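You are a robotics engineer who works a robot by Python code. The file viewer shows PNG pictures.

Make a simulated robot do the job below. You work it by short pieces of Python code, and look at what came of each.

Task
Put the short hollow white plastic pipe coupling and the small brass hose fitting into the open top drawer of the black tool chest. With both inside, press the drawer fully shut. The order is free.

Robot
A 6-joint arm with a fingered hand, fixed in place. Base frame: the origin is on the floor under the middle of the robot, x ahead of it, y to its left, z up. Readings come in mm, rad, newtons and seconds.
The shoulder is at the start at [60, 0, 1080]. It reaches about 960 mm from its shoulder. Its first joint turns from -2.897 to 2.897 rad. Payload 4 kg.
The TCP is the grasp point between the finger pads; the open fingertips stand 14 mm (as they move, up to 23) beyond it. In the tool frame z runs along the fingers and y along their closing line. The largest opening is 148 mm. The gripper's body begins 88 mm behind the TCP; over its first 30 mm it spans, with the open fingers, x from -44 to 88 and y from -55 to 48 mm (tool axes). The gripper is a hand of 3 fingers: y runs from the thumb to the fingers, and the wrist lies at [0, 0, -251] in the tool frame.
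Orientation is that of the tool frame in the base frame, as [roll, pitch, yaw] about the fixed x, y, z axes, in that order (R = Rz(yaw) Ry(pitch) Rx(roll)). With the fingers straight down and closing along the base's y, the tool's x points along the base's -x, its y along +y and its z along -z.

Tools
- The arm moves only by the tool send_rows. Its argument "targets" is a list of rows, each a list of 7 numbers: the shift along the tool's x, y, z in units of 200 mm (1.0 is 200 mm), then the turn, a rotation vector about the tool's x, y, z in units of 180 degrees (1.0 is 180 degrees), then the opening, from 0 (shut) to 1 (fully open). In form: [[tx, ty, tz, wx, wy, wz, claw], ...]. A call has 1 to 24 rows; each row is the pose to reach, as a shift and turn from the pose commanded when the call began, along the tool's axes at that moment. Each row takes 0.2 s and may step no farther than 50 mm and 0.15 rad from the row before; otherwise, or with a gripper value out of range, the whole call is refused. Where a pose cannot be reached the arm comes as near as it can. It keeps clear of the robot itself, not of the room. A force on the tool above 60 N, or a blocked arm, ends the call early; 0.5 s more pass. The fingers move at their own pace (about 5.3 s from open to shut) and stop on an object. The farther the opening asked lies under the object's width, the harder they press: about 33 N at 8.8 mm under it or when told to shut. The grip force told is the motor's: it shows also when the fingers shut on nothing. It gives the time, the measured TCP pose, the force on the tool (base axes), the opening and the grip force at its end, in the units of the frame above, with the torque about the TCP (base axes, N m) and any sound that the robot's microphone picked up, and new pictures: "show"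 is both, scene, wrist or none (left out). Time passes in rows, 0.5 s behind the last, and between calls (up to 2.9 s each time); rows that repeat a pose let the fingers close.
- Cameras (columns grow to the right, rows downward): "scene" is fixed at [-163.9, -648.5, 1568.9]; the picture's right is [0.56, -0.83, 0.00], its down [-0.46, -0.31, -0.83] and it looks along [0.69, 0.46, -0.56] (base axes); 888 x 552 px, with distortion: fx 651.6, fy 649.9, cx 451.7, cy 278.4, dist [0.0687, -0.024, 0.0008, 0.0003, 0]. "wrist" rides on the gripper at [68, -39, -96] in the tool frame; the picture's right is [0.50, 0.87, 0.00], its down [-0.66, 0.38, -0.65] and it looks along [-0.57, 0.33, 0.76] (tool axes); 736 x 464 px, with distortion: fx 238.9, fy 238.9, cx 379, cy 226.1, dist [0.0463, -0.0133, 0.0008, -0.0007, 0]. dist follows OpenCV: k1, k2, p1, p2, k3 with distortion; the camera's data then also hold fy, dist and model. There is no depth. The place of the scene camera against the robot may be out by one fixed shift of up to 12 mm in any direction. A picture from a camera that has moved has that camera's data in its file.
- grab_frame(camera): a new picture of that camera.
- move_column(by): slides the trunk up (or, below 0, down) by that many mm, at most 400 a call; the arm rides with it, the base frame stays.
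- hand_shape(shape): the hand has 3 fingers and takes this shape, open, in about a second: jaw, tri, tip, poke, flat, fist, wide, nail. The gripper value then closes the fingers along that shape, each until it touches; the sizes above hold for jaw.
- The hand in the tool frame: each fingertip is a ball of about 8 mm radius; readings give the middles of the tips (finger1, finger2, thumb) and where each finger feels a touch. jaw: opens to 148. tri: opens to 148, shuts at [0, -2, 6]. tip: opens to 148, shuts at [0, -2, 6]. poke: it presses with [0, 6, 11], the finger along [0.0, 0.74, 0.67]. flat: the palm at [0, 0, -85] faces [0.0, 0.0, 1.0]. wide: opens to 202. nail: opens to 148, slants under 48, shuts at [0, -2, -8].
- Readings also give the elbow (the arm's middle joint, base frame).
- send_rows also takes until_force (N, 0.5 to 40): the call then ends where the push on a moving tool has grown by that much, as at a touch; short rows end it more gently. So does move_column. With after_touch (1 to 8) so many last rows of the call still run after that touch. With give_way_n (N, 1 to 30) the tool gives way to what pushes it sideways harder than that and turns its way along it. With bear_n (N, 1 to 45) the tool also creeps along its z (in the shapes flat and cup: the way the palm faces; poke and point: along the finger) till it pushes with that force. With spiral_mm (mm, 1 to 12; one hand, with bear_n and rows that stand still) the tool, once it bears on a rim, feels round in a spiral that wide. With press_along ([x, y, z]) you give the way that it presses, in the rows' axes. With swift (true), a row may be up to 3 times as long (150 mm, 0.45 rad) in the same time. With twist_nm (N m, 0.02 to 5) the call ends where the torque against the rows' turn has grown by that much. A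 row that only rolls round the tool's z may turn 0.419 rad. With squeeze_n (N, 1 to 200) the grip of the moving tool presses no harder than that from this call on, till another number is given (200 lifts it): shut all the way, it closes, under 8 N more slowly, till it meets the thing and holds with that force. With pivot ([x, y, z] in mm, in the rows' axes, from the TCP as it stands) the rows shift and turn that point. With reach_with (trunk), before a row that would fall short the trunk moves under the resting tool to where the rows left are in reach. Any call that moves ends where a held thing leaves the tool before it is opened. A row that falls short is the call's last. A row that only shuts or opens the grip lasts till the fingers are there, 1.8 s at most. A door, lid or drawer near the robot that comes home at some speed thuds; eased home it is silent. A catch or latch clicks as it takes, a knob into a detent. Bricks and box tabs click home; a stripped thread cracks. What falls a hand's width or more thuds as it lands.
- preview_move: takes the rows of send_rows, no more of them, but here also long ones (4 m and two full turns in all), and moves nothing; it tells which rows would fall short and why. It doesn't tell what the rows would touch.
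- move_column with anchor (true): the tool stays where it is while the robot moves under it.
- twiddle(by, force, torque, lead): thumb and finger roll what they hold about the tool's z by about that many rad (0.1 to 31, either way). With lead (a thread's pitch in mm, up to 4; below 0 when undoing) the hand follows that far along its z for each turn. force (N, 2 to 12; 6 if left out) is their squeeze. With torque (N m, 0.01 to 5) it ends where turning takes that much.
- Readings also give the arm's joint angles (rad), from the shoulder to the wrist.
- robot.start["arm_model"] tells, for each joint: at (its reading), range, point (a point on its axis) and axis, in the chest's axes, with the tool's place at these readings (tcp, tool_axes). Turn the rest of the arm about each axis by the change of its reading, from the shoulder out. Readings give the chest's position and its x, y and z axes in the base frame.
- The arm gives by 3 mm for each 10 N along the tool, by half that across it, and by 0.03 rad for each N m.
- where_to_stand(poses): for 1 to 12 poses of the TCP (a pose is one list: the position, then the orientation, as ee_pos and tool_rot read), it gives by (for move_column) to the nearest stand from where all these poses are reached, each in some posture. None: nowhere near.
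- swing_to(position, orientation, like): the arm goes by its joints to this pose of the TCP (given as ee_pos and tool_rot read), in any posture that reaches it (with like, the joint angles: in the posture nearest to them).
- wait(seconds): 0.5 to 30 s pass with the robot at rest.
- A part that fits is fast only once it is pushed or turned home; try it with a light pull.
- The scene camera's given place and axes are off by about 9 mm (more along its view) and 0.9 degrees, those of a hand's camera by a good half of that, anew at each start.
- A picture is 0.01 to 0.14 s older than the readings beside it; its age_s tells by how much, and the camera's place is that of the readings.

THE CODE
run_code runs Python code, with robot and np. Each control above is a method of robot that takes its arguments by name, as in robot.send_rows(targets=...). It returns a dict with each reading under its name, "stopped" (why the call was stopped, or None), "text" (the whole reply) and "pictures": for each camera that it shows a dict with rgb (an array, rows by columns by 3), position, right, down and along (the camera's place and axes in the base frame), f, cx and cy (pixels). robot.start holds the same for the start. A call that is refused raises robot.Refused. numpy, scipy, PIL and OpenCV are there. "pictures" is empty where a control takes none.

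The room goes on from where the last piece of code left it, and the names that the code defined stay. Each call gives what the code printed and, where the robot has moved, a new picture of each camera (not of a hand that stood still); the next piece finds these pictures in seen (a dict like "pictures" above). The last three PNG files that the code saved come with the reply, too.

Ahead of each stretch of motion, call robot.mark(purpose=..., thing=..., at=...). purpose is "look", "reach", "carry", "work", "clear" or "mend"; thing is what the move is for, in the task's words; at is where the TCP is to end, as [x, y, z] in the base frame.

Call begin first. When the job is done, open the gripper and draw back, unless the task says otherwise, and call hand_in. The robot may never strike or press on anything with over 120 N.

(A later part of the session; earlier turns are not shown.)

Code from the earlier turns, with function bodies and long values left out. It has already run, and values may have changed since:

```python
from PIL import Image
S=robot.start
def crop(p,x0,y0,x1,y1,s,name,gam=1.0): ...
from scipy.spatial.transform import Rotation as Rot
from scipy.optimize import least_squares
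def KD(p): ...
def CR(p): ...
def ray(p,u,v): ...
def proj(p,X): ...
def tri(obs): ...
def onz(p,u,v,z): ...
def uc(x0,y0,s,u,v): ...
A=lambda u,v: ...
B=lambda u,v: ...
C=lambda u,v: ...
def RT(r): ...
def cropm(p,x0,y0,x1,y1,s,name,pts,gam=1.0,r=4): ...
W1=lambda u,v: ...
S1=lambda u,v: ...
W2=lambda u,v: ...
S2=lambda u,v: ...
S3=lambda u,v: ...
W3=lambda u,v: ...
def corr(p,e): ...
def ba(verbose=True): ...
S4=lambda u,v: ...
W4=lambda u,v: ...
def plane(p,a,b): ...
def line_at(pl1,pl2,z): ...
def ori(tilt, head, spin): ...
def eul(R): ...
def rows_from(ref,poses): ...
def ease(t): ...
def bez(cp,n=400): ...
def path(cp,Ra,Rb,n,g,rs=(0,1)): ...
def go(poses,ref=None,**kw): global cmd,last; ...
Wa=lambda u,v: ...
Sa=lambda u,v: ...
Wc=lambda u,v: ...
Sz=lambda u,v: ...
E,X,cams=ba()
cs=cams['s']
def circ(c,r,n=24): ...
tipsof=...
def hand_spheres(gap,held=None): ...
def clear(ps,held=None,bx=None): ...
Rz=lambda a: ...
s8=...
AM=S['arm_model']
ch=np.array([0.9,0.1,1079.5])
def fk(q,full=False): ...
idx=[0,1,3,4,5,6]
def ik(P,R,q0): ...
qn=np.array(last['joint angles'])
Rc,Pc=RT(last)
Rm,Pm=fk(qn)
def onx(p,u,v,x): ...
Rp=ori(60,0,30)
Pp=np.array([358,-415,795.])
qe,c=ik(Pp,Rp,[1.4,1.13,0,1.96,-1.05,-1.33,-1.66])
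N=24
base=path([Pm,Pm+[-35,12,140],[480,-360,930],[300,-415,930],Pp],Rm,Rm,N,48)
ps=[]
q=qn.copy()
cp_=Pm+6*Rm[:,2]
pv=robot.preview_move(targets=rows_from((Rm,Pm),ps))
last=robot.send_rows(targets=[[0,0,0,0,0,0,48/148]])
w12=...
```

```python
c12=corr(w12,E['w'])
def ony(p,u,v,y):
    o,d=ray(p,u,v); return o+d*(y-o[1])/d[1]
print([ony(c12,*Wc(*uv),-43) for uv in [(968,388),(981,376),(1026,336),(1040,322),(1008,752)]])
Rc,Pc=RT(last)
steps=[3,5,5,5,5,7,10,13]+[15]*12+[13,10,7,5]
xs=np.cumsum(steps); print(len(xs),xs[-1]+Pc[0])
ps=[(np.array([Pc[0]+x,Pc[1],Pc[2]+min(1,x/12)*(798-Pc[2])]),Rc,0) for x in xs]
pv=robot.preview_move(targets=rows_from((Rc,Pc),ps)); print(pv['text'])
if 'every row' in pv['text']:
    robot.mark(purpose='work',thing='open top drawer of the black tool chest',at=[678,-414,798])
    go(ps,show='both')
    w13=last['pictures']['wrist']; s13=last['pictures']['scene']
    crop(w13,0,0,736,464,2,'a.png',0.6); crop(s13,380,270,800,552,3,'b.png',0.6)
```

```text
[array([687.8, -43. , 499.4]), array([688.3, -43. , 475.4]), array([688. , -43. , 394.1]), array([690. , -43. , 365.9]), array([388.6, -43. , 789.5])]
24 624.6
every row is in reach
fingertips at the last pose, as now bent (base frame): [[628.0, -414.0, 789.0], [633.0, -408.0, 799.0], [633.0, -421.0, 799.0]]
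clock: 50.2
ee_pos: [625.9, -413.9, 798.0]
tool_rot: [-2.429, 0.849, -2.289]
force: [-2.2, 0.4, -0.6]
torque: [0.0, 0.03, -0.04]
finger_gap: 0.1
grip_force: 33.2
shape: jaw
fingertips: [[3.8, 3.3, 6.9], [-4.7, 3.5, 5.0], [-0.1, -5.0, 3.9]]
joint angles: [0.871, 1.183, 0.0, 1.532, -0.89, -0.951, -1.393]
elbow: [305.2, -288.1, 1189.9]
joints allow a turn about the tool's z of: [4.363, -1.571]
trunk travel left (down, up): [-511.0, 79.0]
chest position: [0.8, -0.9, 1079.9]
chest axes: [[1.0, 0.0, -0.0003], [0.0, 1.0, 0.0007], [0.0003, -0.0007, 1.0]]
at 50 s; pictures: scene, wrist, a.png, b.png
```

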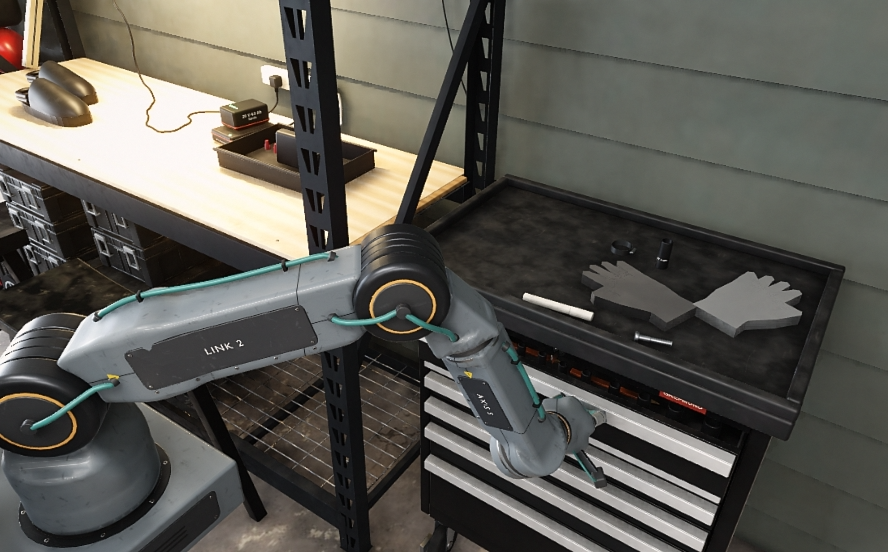

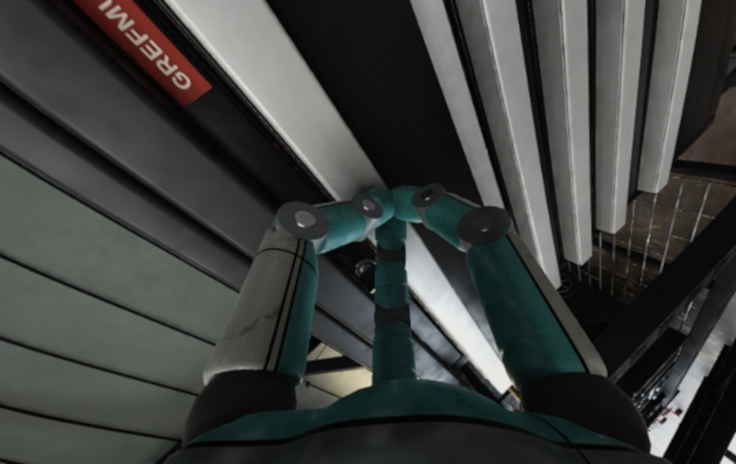

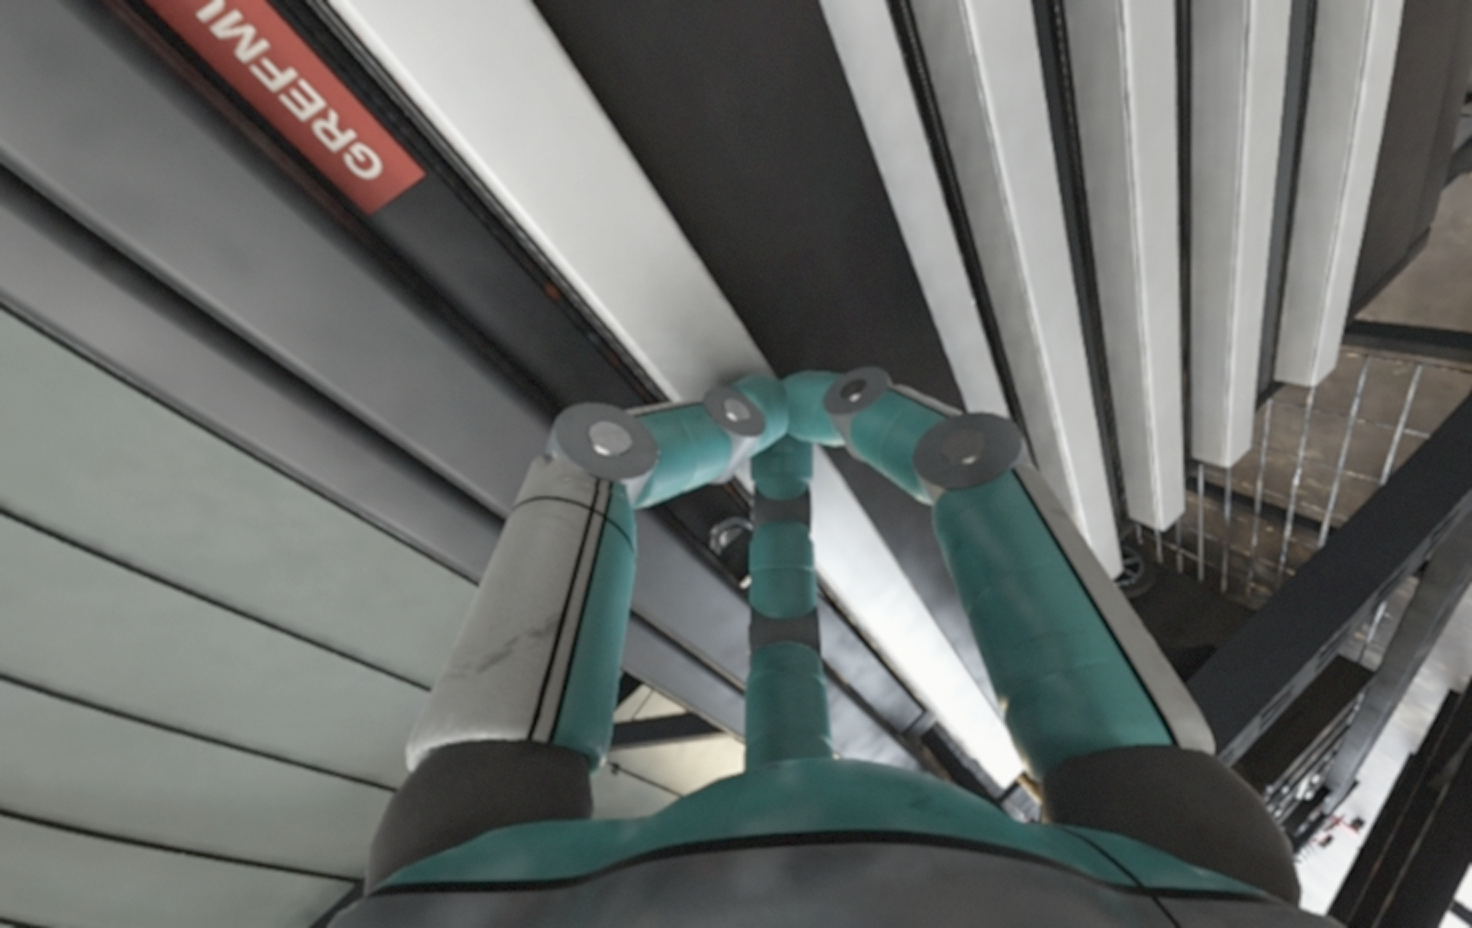

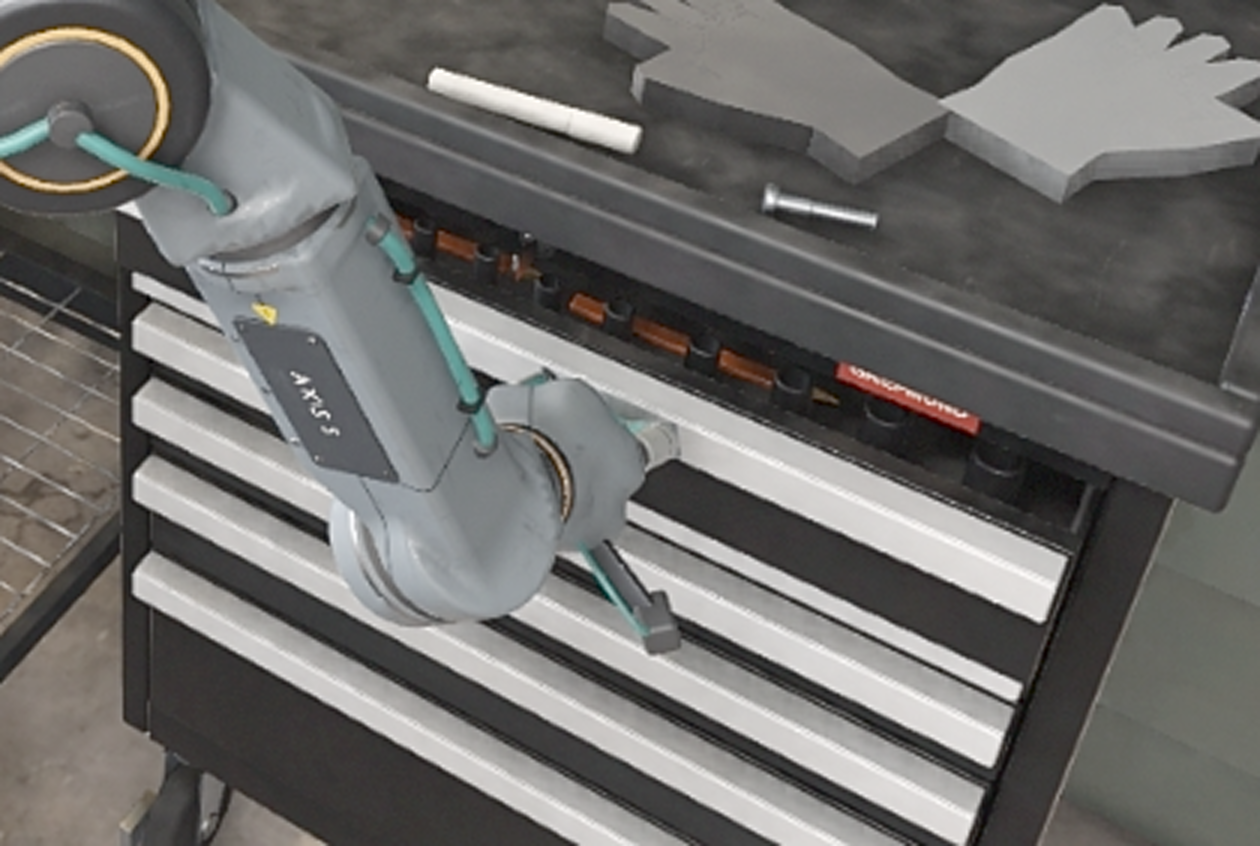

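```python
Rc,Pc=RT(last)
xs=np.cumsum([4]+[5]*7+[3]+[2]*10); print(xs[-1]+Pc[0])
ps=[(Pc+[x,0,0],Rc,0) for x in xs]
go(ps,until_force=16,show='both')
w14=last['pictures']['wrist']; s14=last['pictures']['scene']
crop(w14,0,0,736,464,2,'a.png',0.6); crop(s14,380,270,800,552,3,'b.png',0.6)
```

```text
687.9
clock: 53.8
ee_pos: [669.9, -414.3, 799.0]
tool_rot: [-2.433, 0.848, -2.289]
force: [-6.1, -0.6, -0.2]
torque: [0.05, -0.01, 0.01]
finger_gap: 0.1
grip_force: 33.5
shape: jaw
fingertips: [[4.8, 3.0, 6.4], [-4.7, 3.5, 5.0], [-0.4, -5.0, 4.4]]
joint angles: [0.812, 1.227, 0.0, 1.389, -0.939, -0.873, -1.304]
elbow: [320.9, -278.1, 1174.2]
joints allow a turn about the tool's z of: [4.189, -1.571]
trunk travel left (down, up): [-511.0, 79.0]
chest position: [0.8, -0.9, 1079.8]
chest axes: [[1.0, 0.0003, -0.0001], [-0.0003, 1.0, 0.0007], [0.0001, -0.0007, 1.0]]
heard: click
stopped in row 16: the force on the tool changed by as much as was asked; the commanded pose now lies on the row's line, as far along as the tool got
at 54 s; pictures: scene, wrist, a.png, b.png
```

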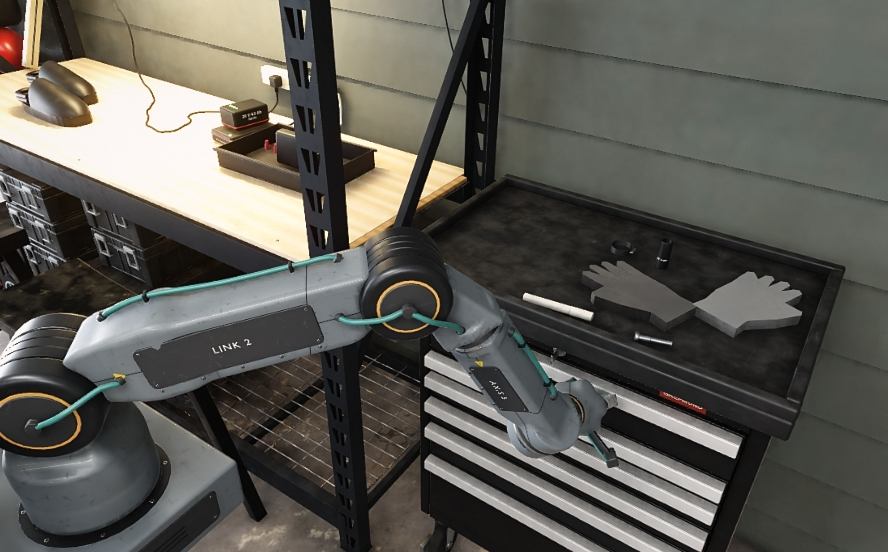

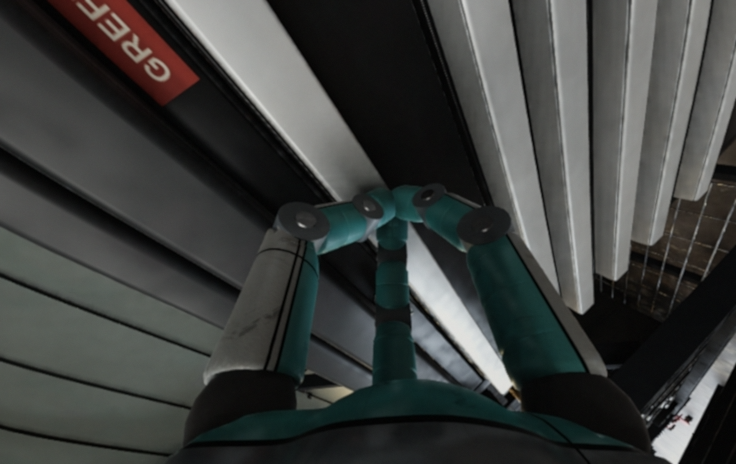

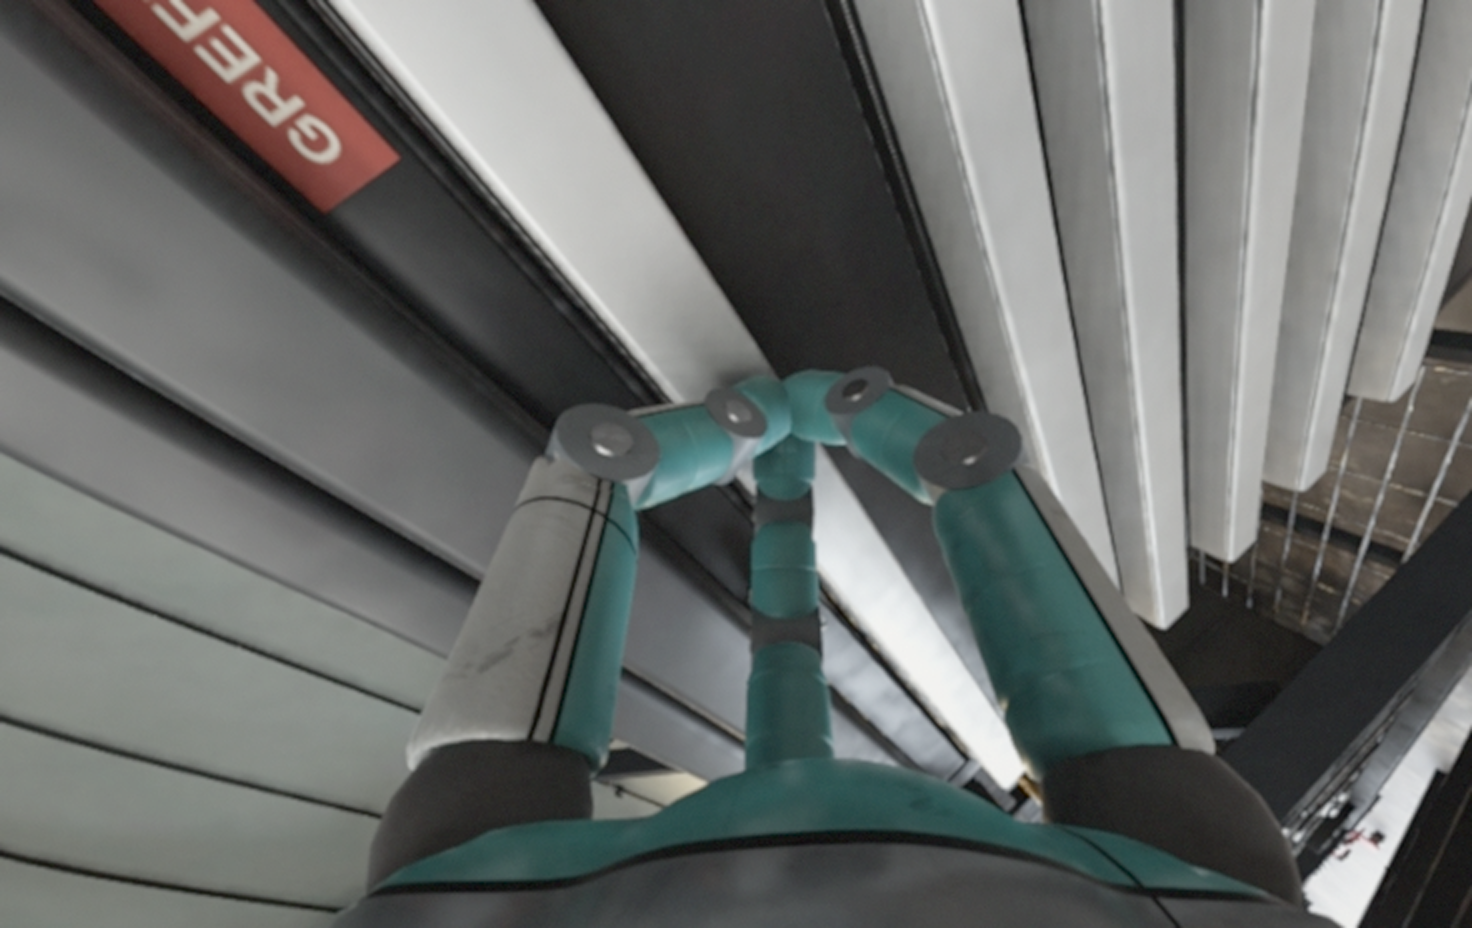

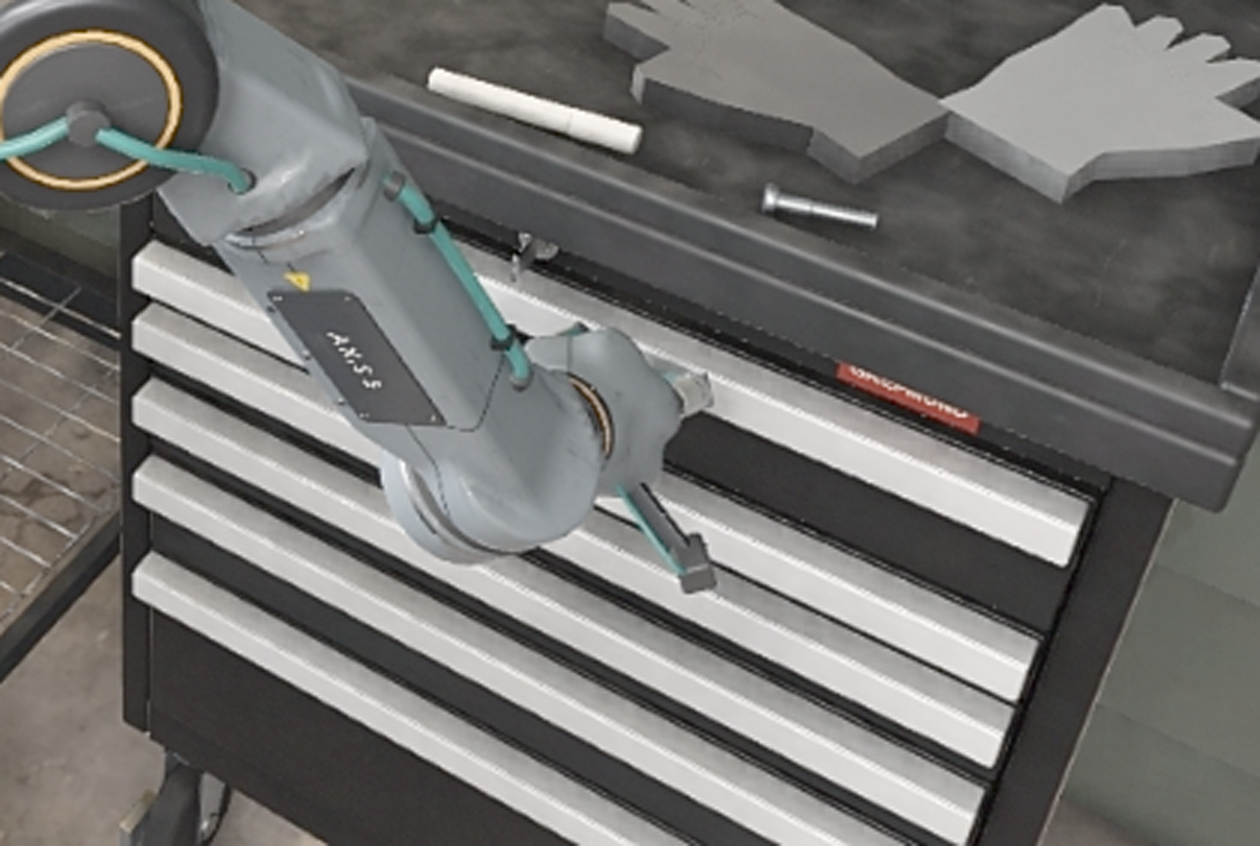

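```python
crop(s14,680,415,770,552,8,'a.png',0.55)
g=s14['rgb'].astype(float).mean(2)
ed=[]
for v in range(432,552):
    row=g[v]; u0=int(742-(v-437)*0.335)
    seg=row[u0-8:u0+8]; hi=seg[:4].mean(); lo=seg[-4:].mean()
    if seg[:4].min()>150:
        th=(hi+lo)/2; k=np.where(seg<th)[0]
        if len(k) and k[0]>0:
            k=k[0]; ed.append((v,u0-8+k-1+(seg[k-1]-th)/(seg[k-1]-seg[k])))
print([(v,round(float(ony(cs,u,v,-643)[0]),1)) for v,u in ed])
```

```text
[(443, 521.9), (444, 497.3), (445, 517.3), (446, 544.0), (447, 527.3), (448, 541.3), (449, 541.1), (450, 538.7), (451, 543.9), (452, 541.3), (453, 545.7), (454, 552.0), (455, 550.3), (489, 526.9), (490, 519.6), (491, 511.8), (492, 531.3), (493, 510.5), (494, 515.1), (495, 526.5), (496, 524.6), (497, 525.3), (498, 532.7), (499, 540.7), (500, 529.2), (512, 510.9), (513, 474.6), (514, 505.1), (515, 513.0), (516, 510.3), (517, 523.6), (518, 514.7), (519, 525.1), (520, 526.5), (521, 533.1), (522, 521.9), (523, 523.9), (539, 497.2), (540, 476.3), (541, 500.8), (542, 516.9), (543, 518.3), (544, 519.8), (545, 523.1), (546, 512.1), (547, 507.9), (548, 521.8), (549, 497.4)]
at 54 s; pictures: a.png
```

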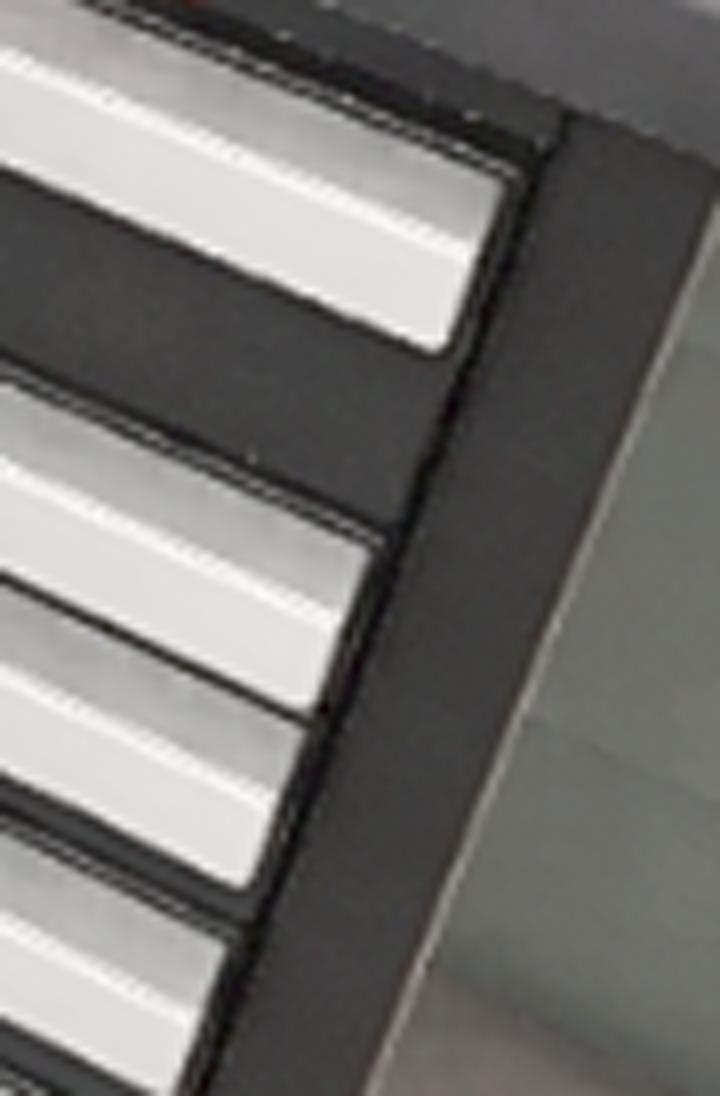

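```python
c14=corr(w14,E['w']); Se=lambda u,v:uc(680,415,8,u,v)
for n,wa,wb,su in [('top',(530,0),(775,372),(0,166)),('2nd',(1020,0),(1120,590),(0,573)),('3rd',(1172,0),(1187,600),(0,770))]:
    nrm,o=plane(c14,Wc(*wa),Wc(*wb)); os_,d=ray(cs,*Se(*su)); print(n,os_+d*(nrm@(o-os_))/(nrm@d))
```

```text
top [ 682.6 -556.9  789. ]
2nd [ 750.3 -573.   609.5]
3rd [ 702.8 -588.5  603.3]
at 54 s; pictures: none, as the robot has not moved
```

```python
from scipy.ndimage import map_coordinates
zs=np.arange(830,440,-0.5); ys=np.arange(-545,-660,-0.5)
YY,ZZ=np.meshgrid(ys,zs); uv=proj(cs,np.c_[np.full(YY.size,708.),YY.ravel(),ZZ.ravel()])
im=map_coordinates(g,[uv[:,1],uv[:,0]],order=3,mode='nearest').reshape(YY.shape)
Image.fromarray((np.clip(im/255,0,1)**0.5*255).astype(np.uint8)).resize((460,1560)).save('a.png')
prof=im[:,30:130].mean(1)
up=[i for i in range(1,len(zs)) if prof[i-1]<90<=prof[i]]
for i in up: print(zs[i],prof[max(0,i-30):i+1:2].round().astype(int).tolist())
```

```text
814.0 [26, 18, 11, 8, 7, 8, 7, 4, 8, 25, 41, 39, 24, 27, 60, 100]
707.0 [21, 21, 21, 21, 18, 13, 8, 6, 14, 29, 39, 33, 22, 28, 59, 97]
650.5 [196, 196, 196, 195, 195, 198, 204, 208, 194, 151, 90, 35, 10, 21, 56, 95]
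578.0 [19, 23, 23, 21, 17, 11, 6, 9, 21, 34, 37, 29, 23, 33, 61, 94]
499.5 [24, 25, 24, 21, 14, 8, 8, 17, 32, 41, 38, 29, 27, 43, 73, 103]
at 54 s; pictures: a.png
```

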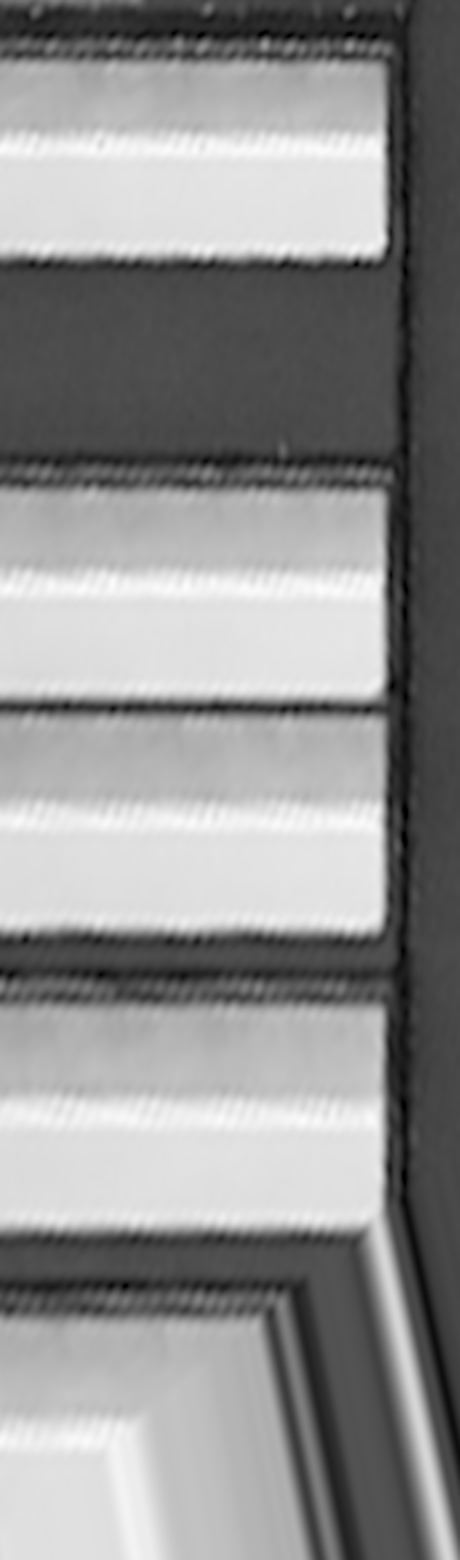

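```python
Rc,Pc=RT(last); Pe=Pc+[-170,0,70]
ps=path([Pc,Pc+[-70,0,5],Pe],Rc,Rc,14,lambda t:0 if t<0.25 else 148)
pv=robot.preview_move(targets=rows_from((Rc,Pc),ps)); print(pv['text'])
if 'every row' in pv['text']:
    robot.mark(purpose='clear',thing='top drawer of the black tool chest',at=list(Pe))
    go(ps,show='both')
    w15=last['pictures']['wrist']; s15=last['pictures']['scene']
    crop(w15,0,0,736,464,2,'a.png',0.6); crop(s15,380,160,888,552,2,'b.png',0.6)
    g2=s15['rgb'].astype(float).mean(2)
    print('change at the bar since pressing',np.abs(g2-g)[400:460,660:745].mean())
```

```text
every row is in reach
fingertips at the last pose, as now bent (base frame): [[503.0, -413.0, 860.0], [506.0, -408.0, 868.0], [505.0, -418.0, 868.0]]
clock: 57.2
ee_pos: [500.9, -414.8, 867.5]
tool_rot: [-2.427, 0.849, -2.285]
force: [0.4, 0.0, 1.0]
torque: [-0.02, 0.0, -0.04]
finger_gap: 147.6
grip_force: 0.0
shape: jaw
fingertips: [[70.9, 41.1, 6.2], [-71.5, 40.8, 5.8], [-0.1, -82.0, 6.2]]
joint angles: [1.075, 0.942, 0.0, 1.89, -0.97, -1.084, -1.461]
elbow: [222.5, -298.2, 1281.6]
joints allow a turn about the tool's z of: [4.363, -1.396]
trunk travel left (down, up): [-511.0, 79.0]
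chest position: [0.6, -0.8, 1079.9]
chest axes: [[1.0, 0.0, -0.0001], [0.0, 1.0, 0.0007], [0.0001, -0.0007, 1.0]]
change at the bar since pressing 1.6318300653594768
at 57 s; pictures: scene, wrist, a.png, b.png
```

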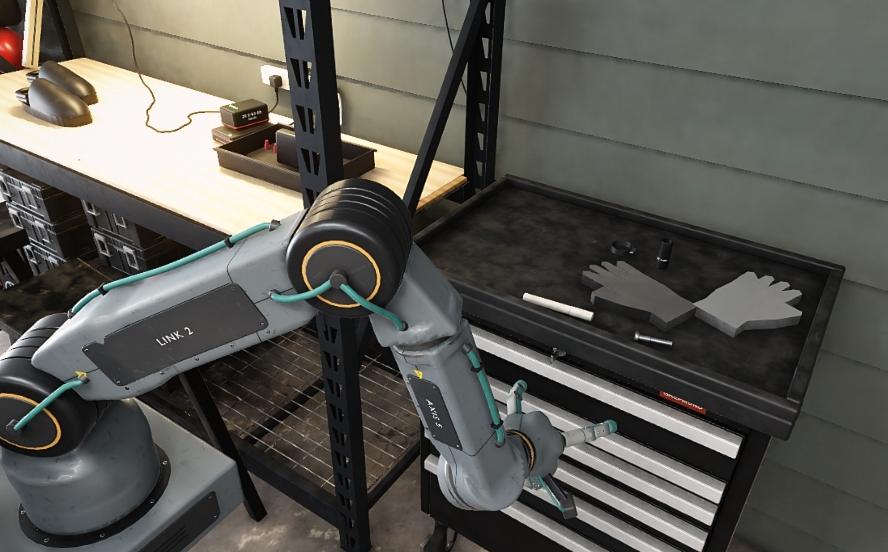

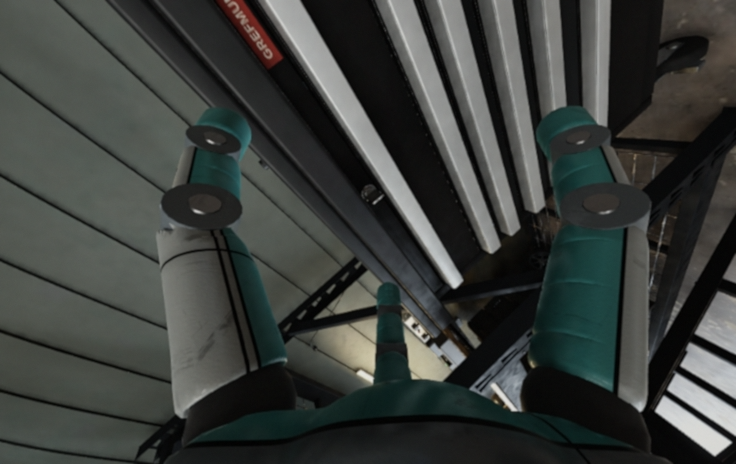

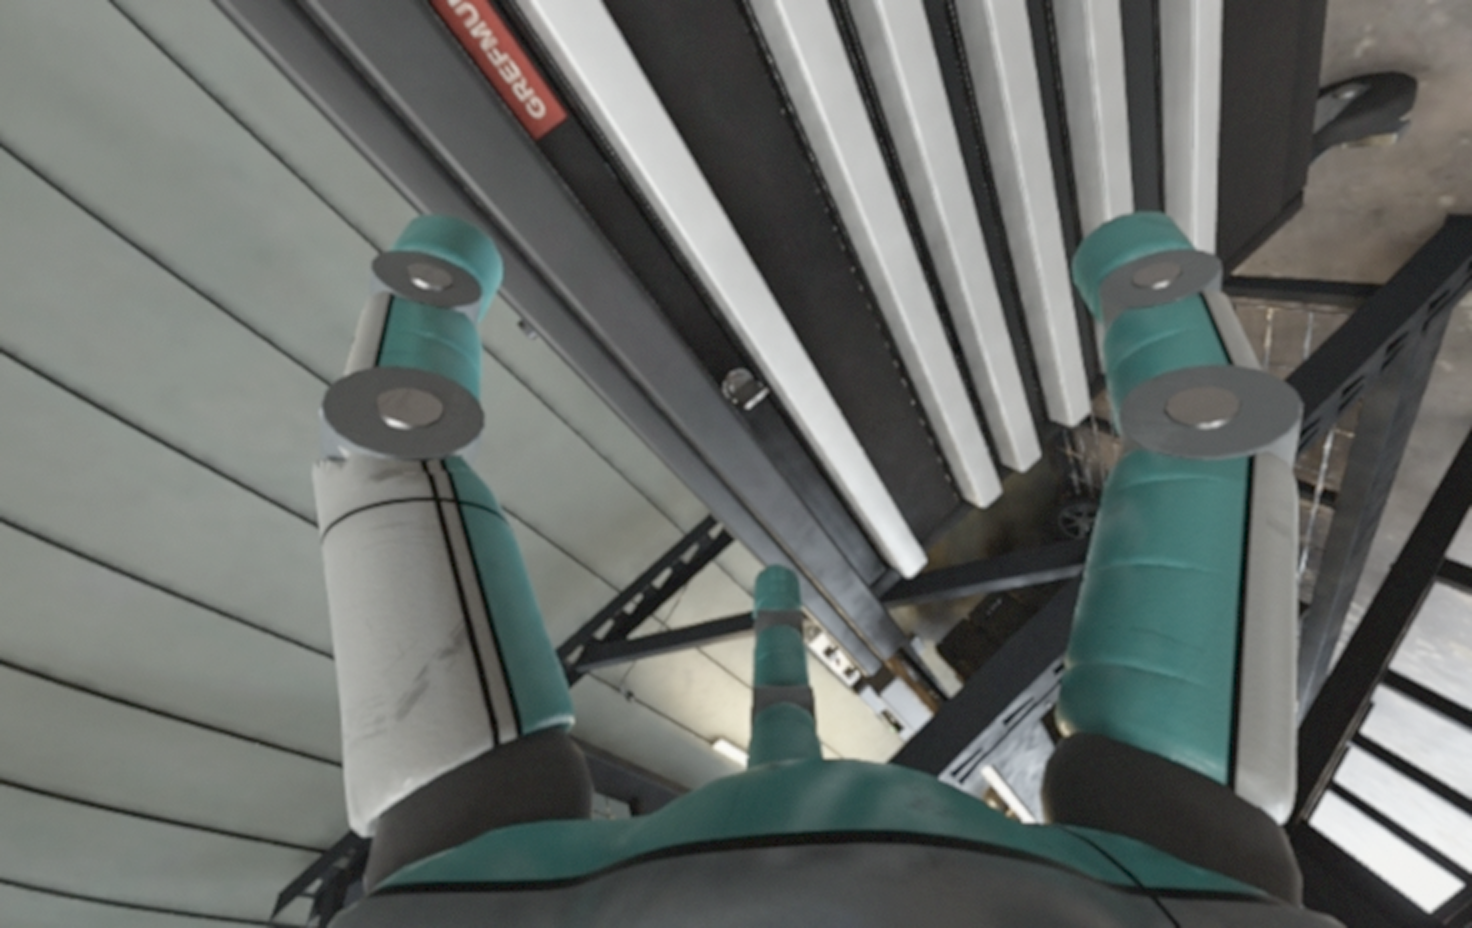

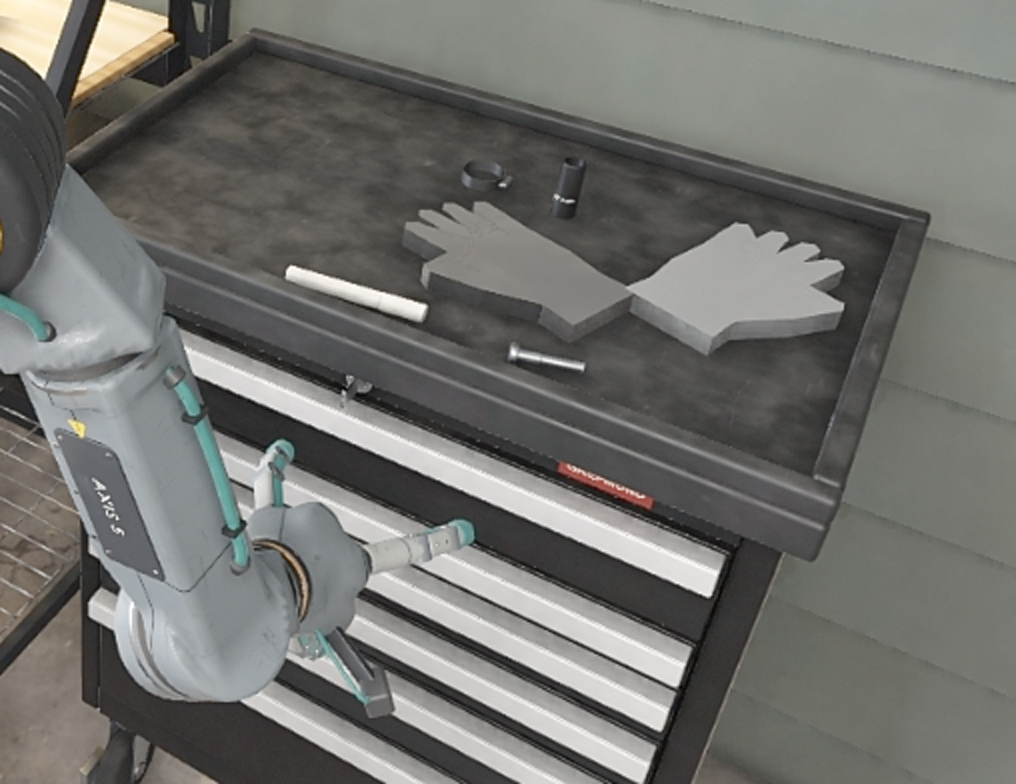

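Request:
hand_in()

```text
Handed in.
```

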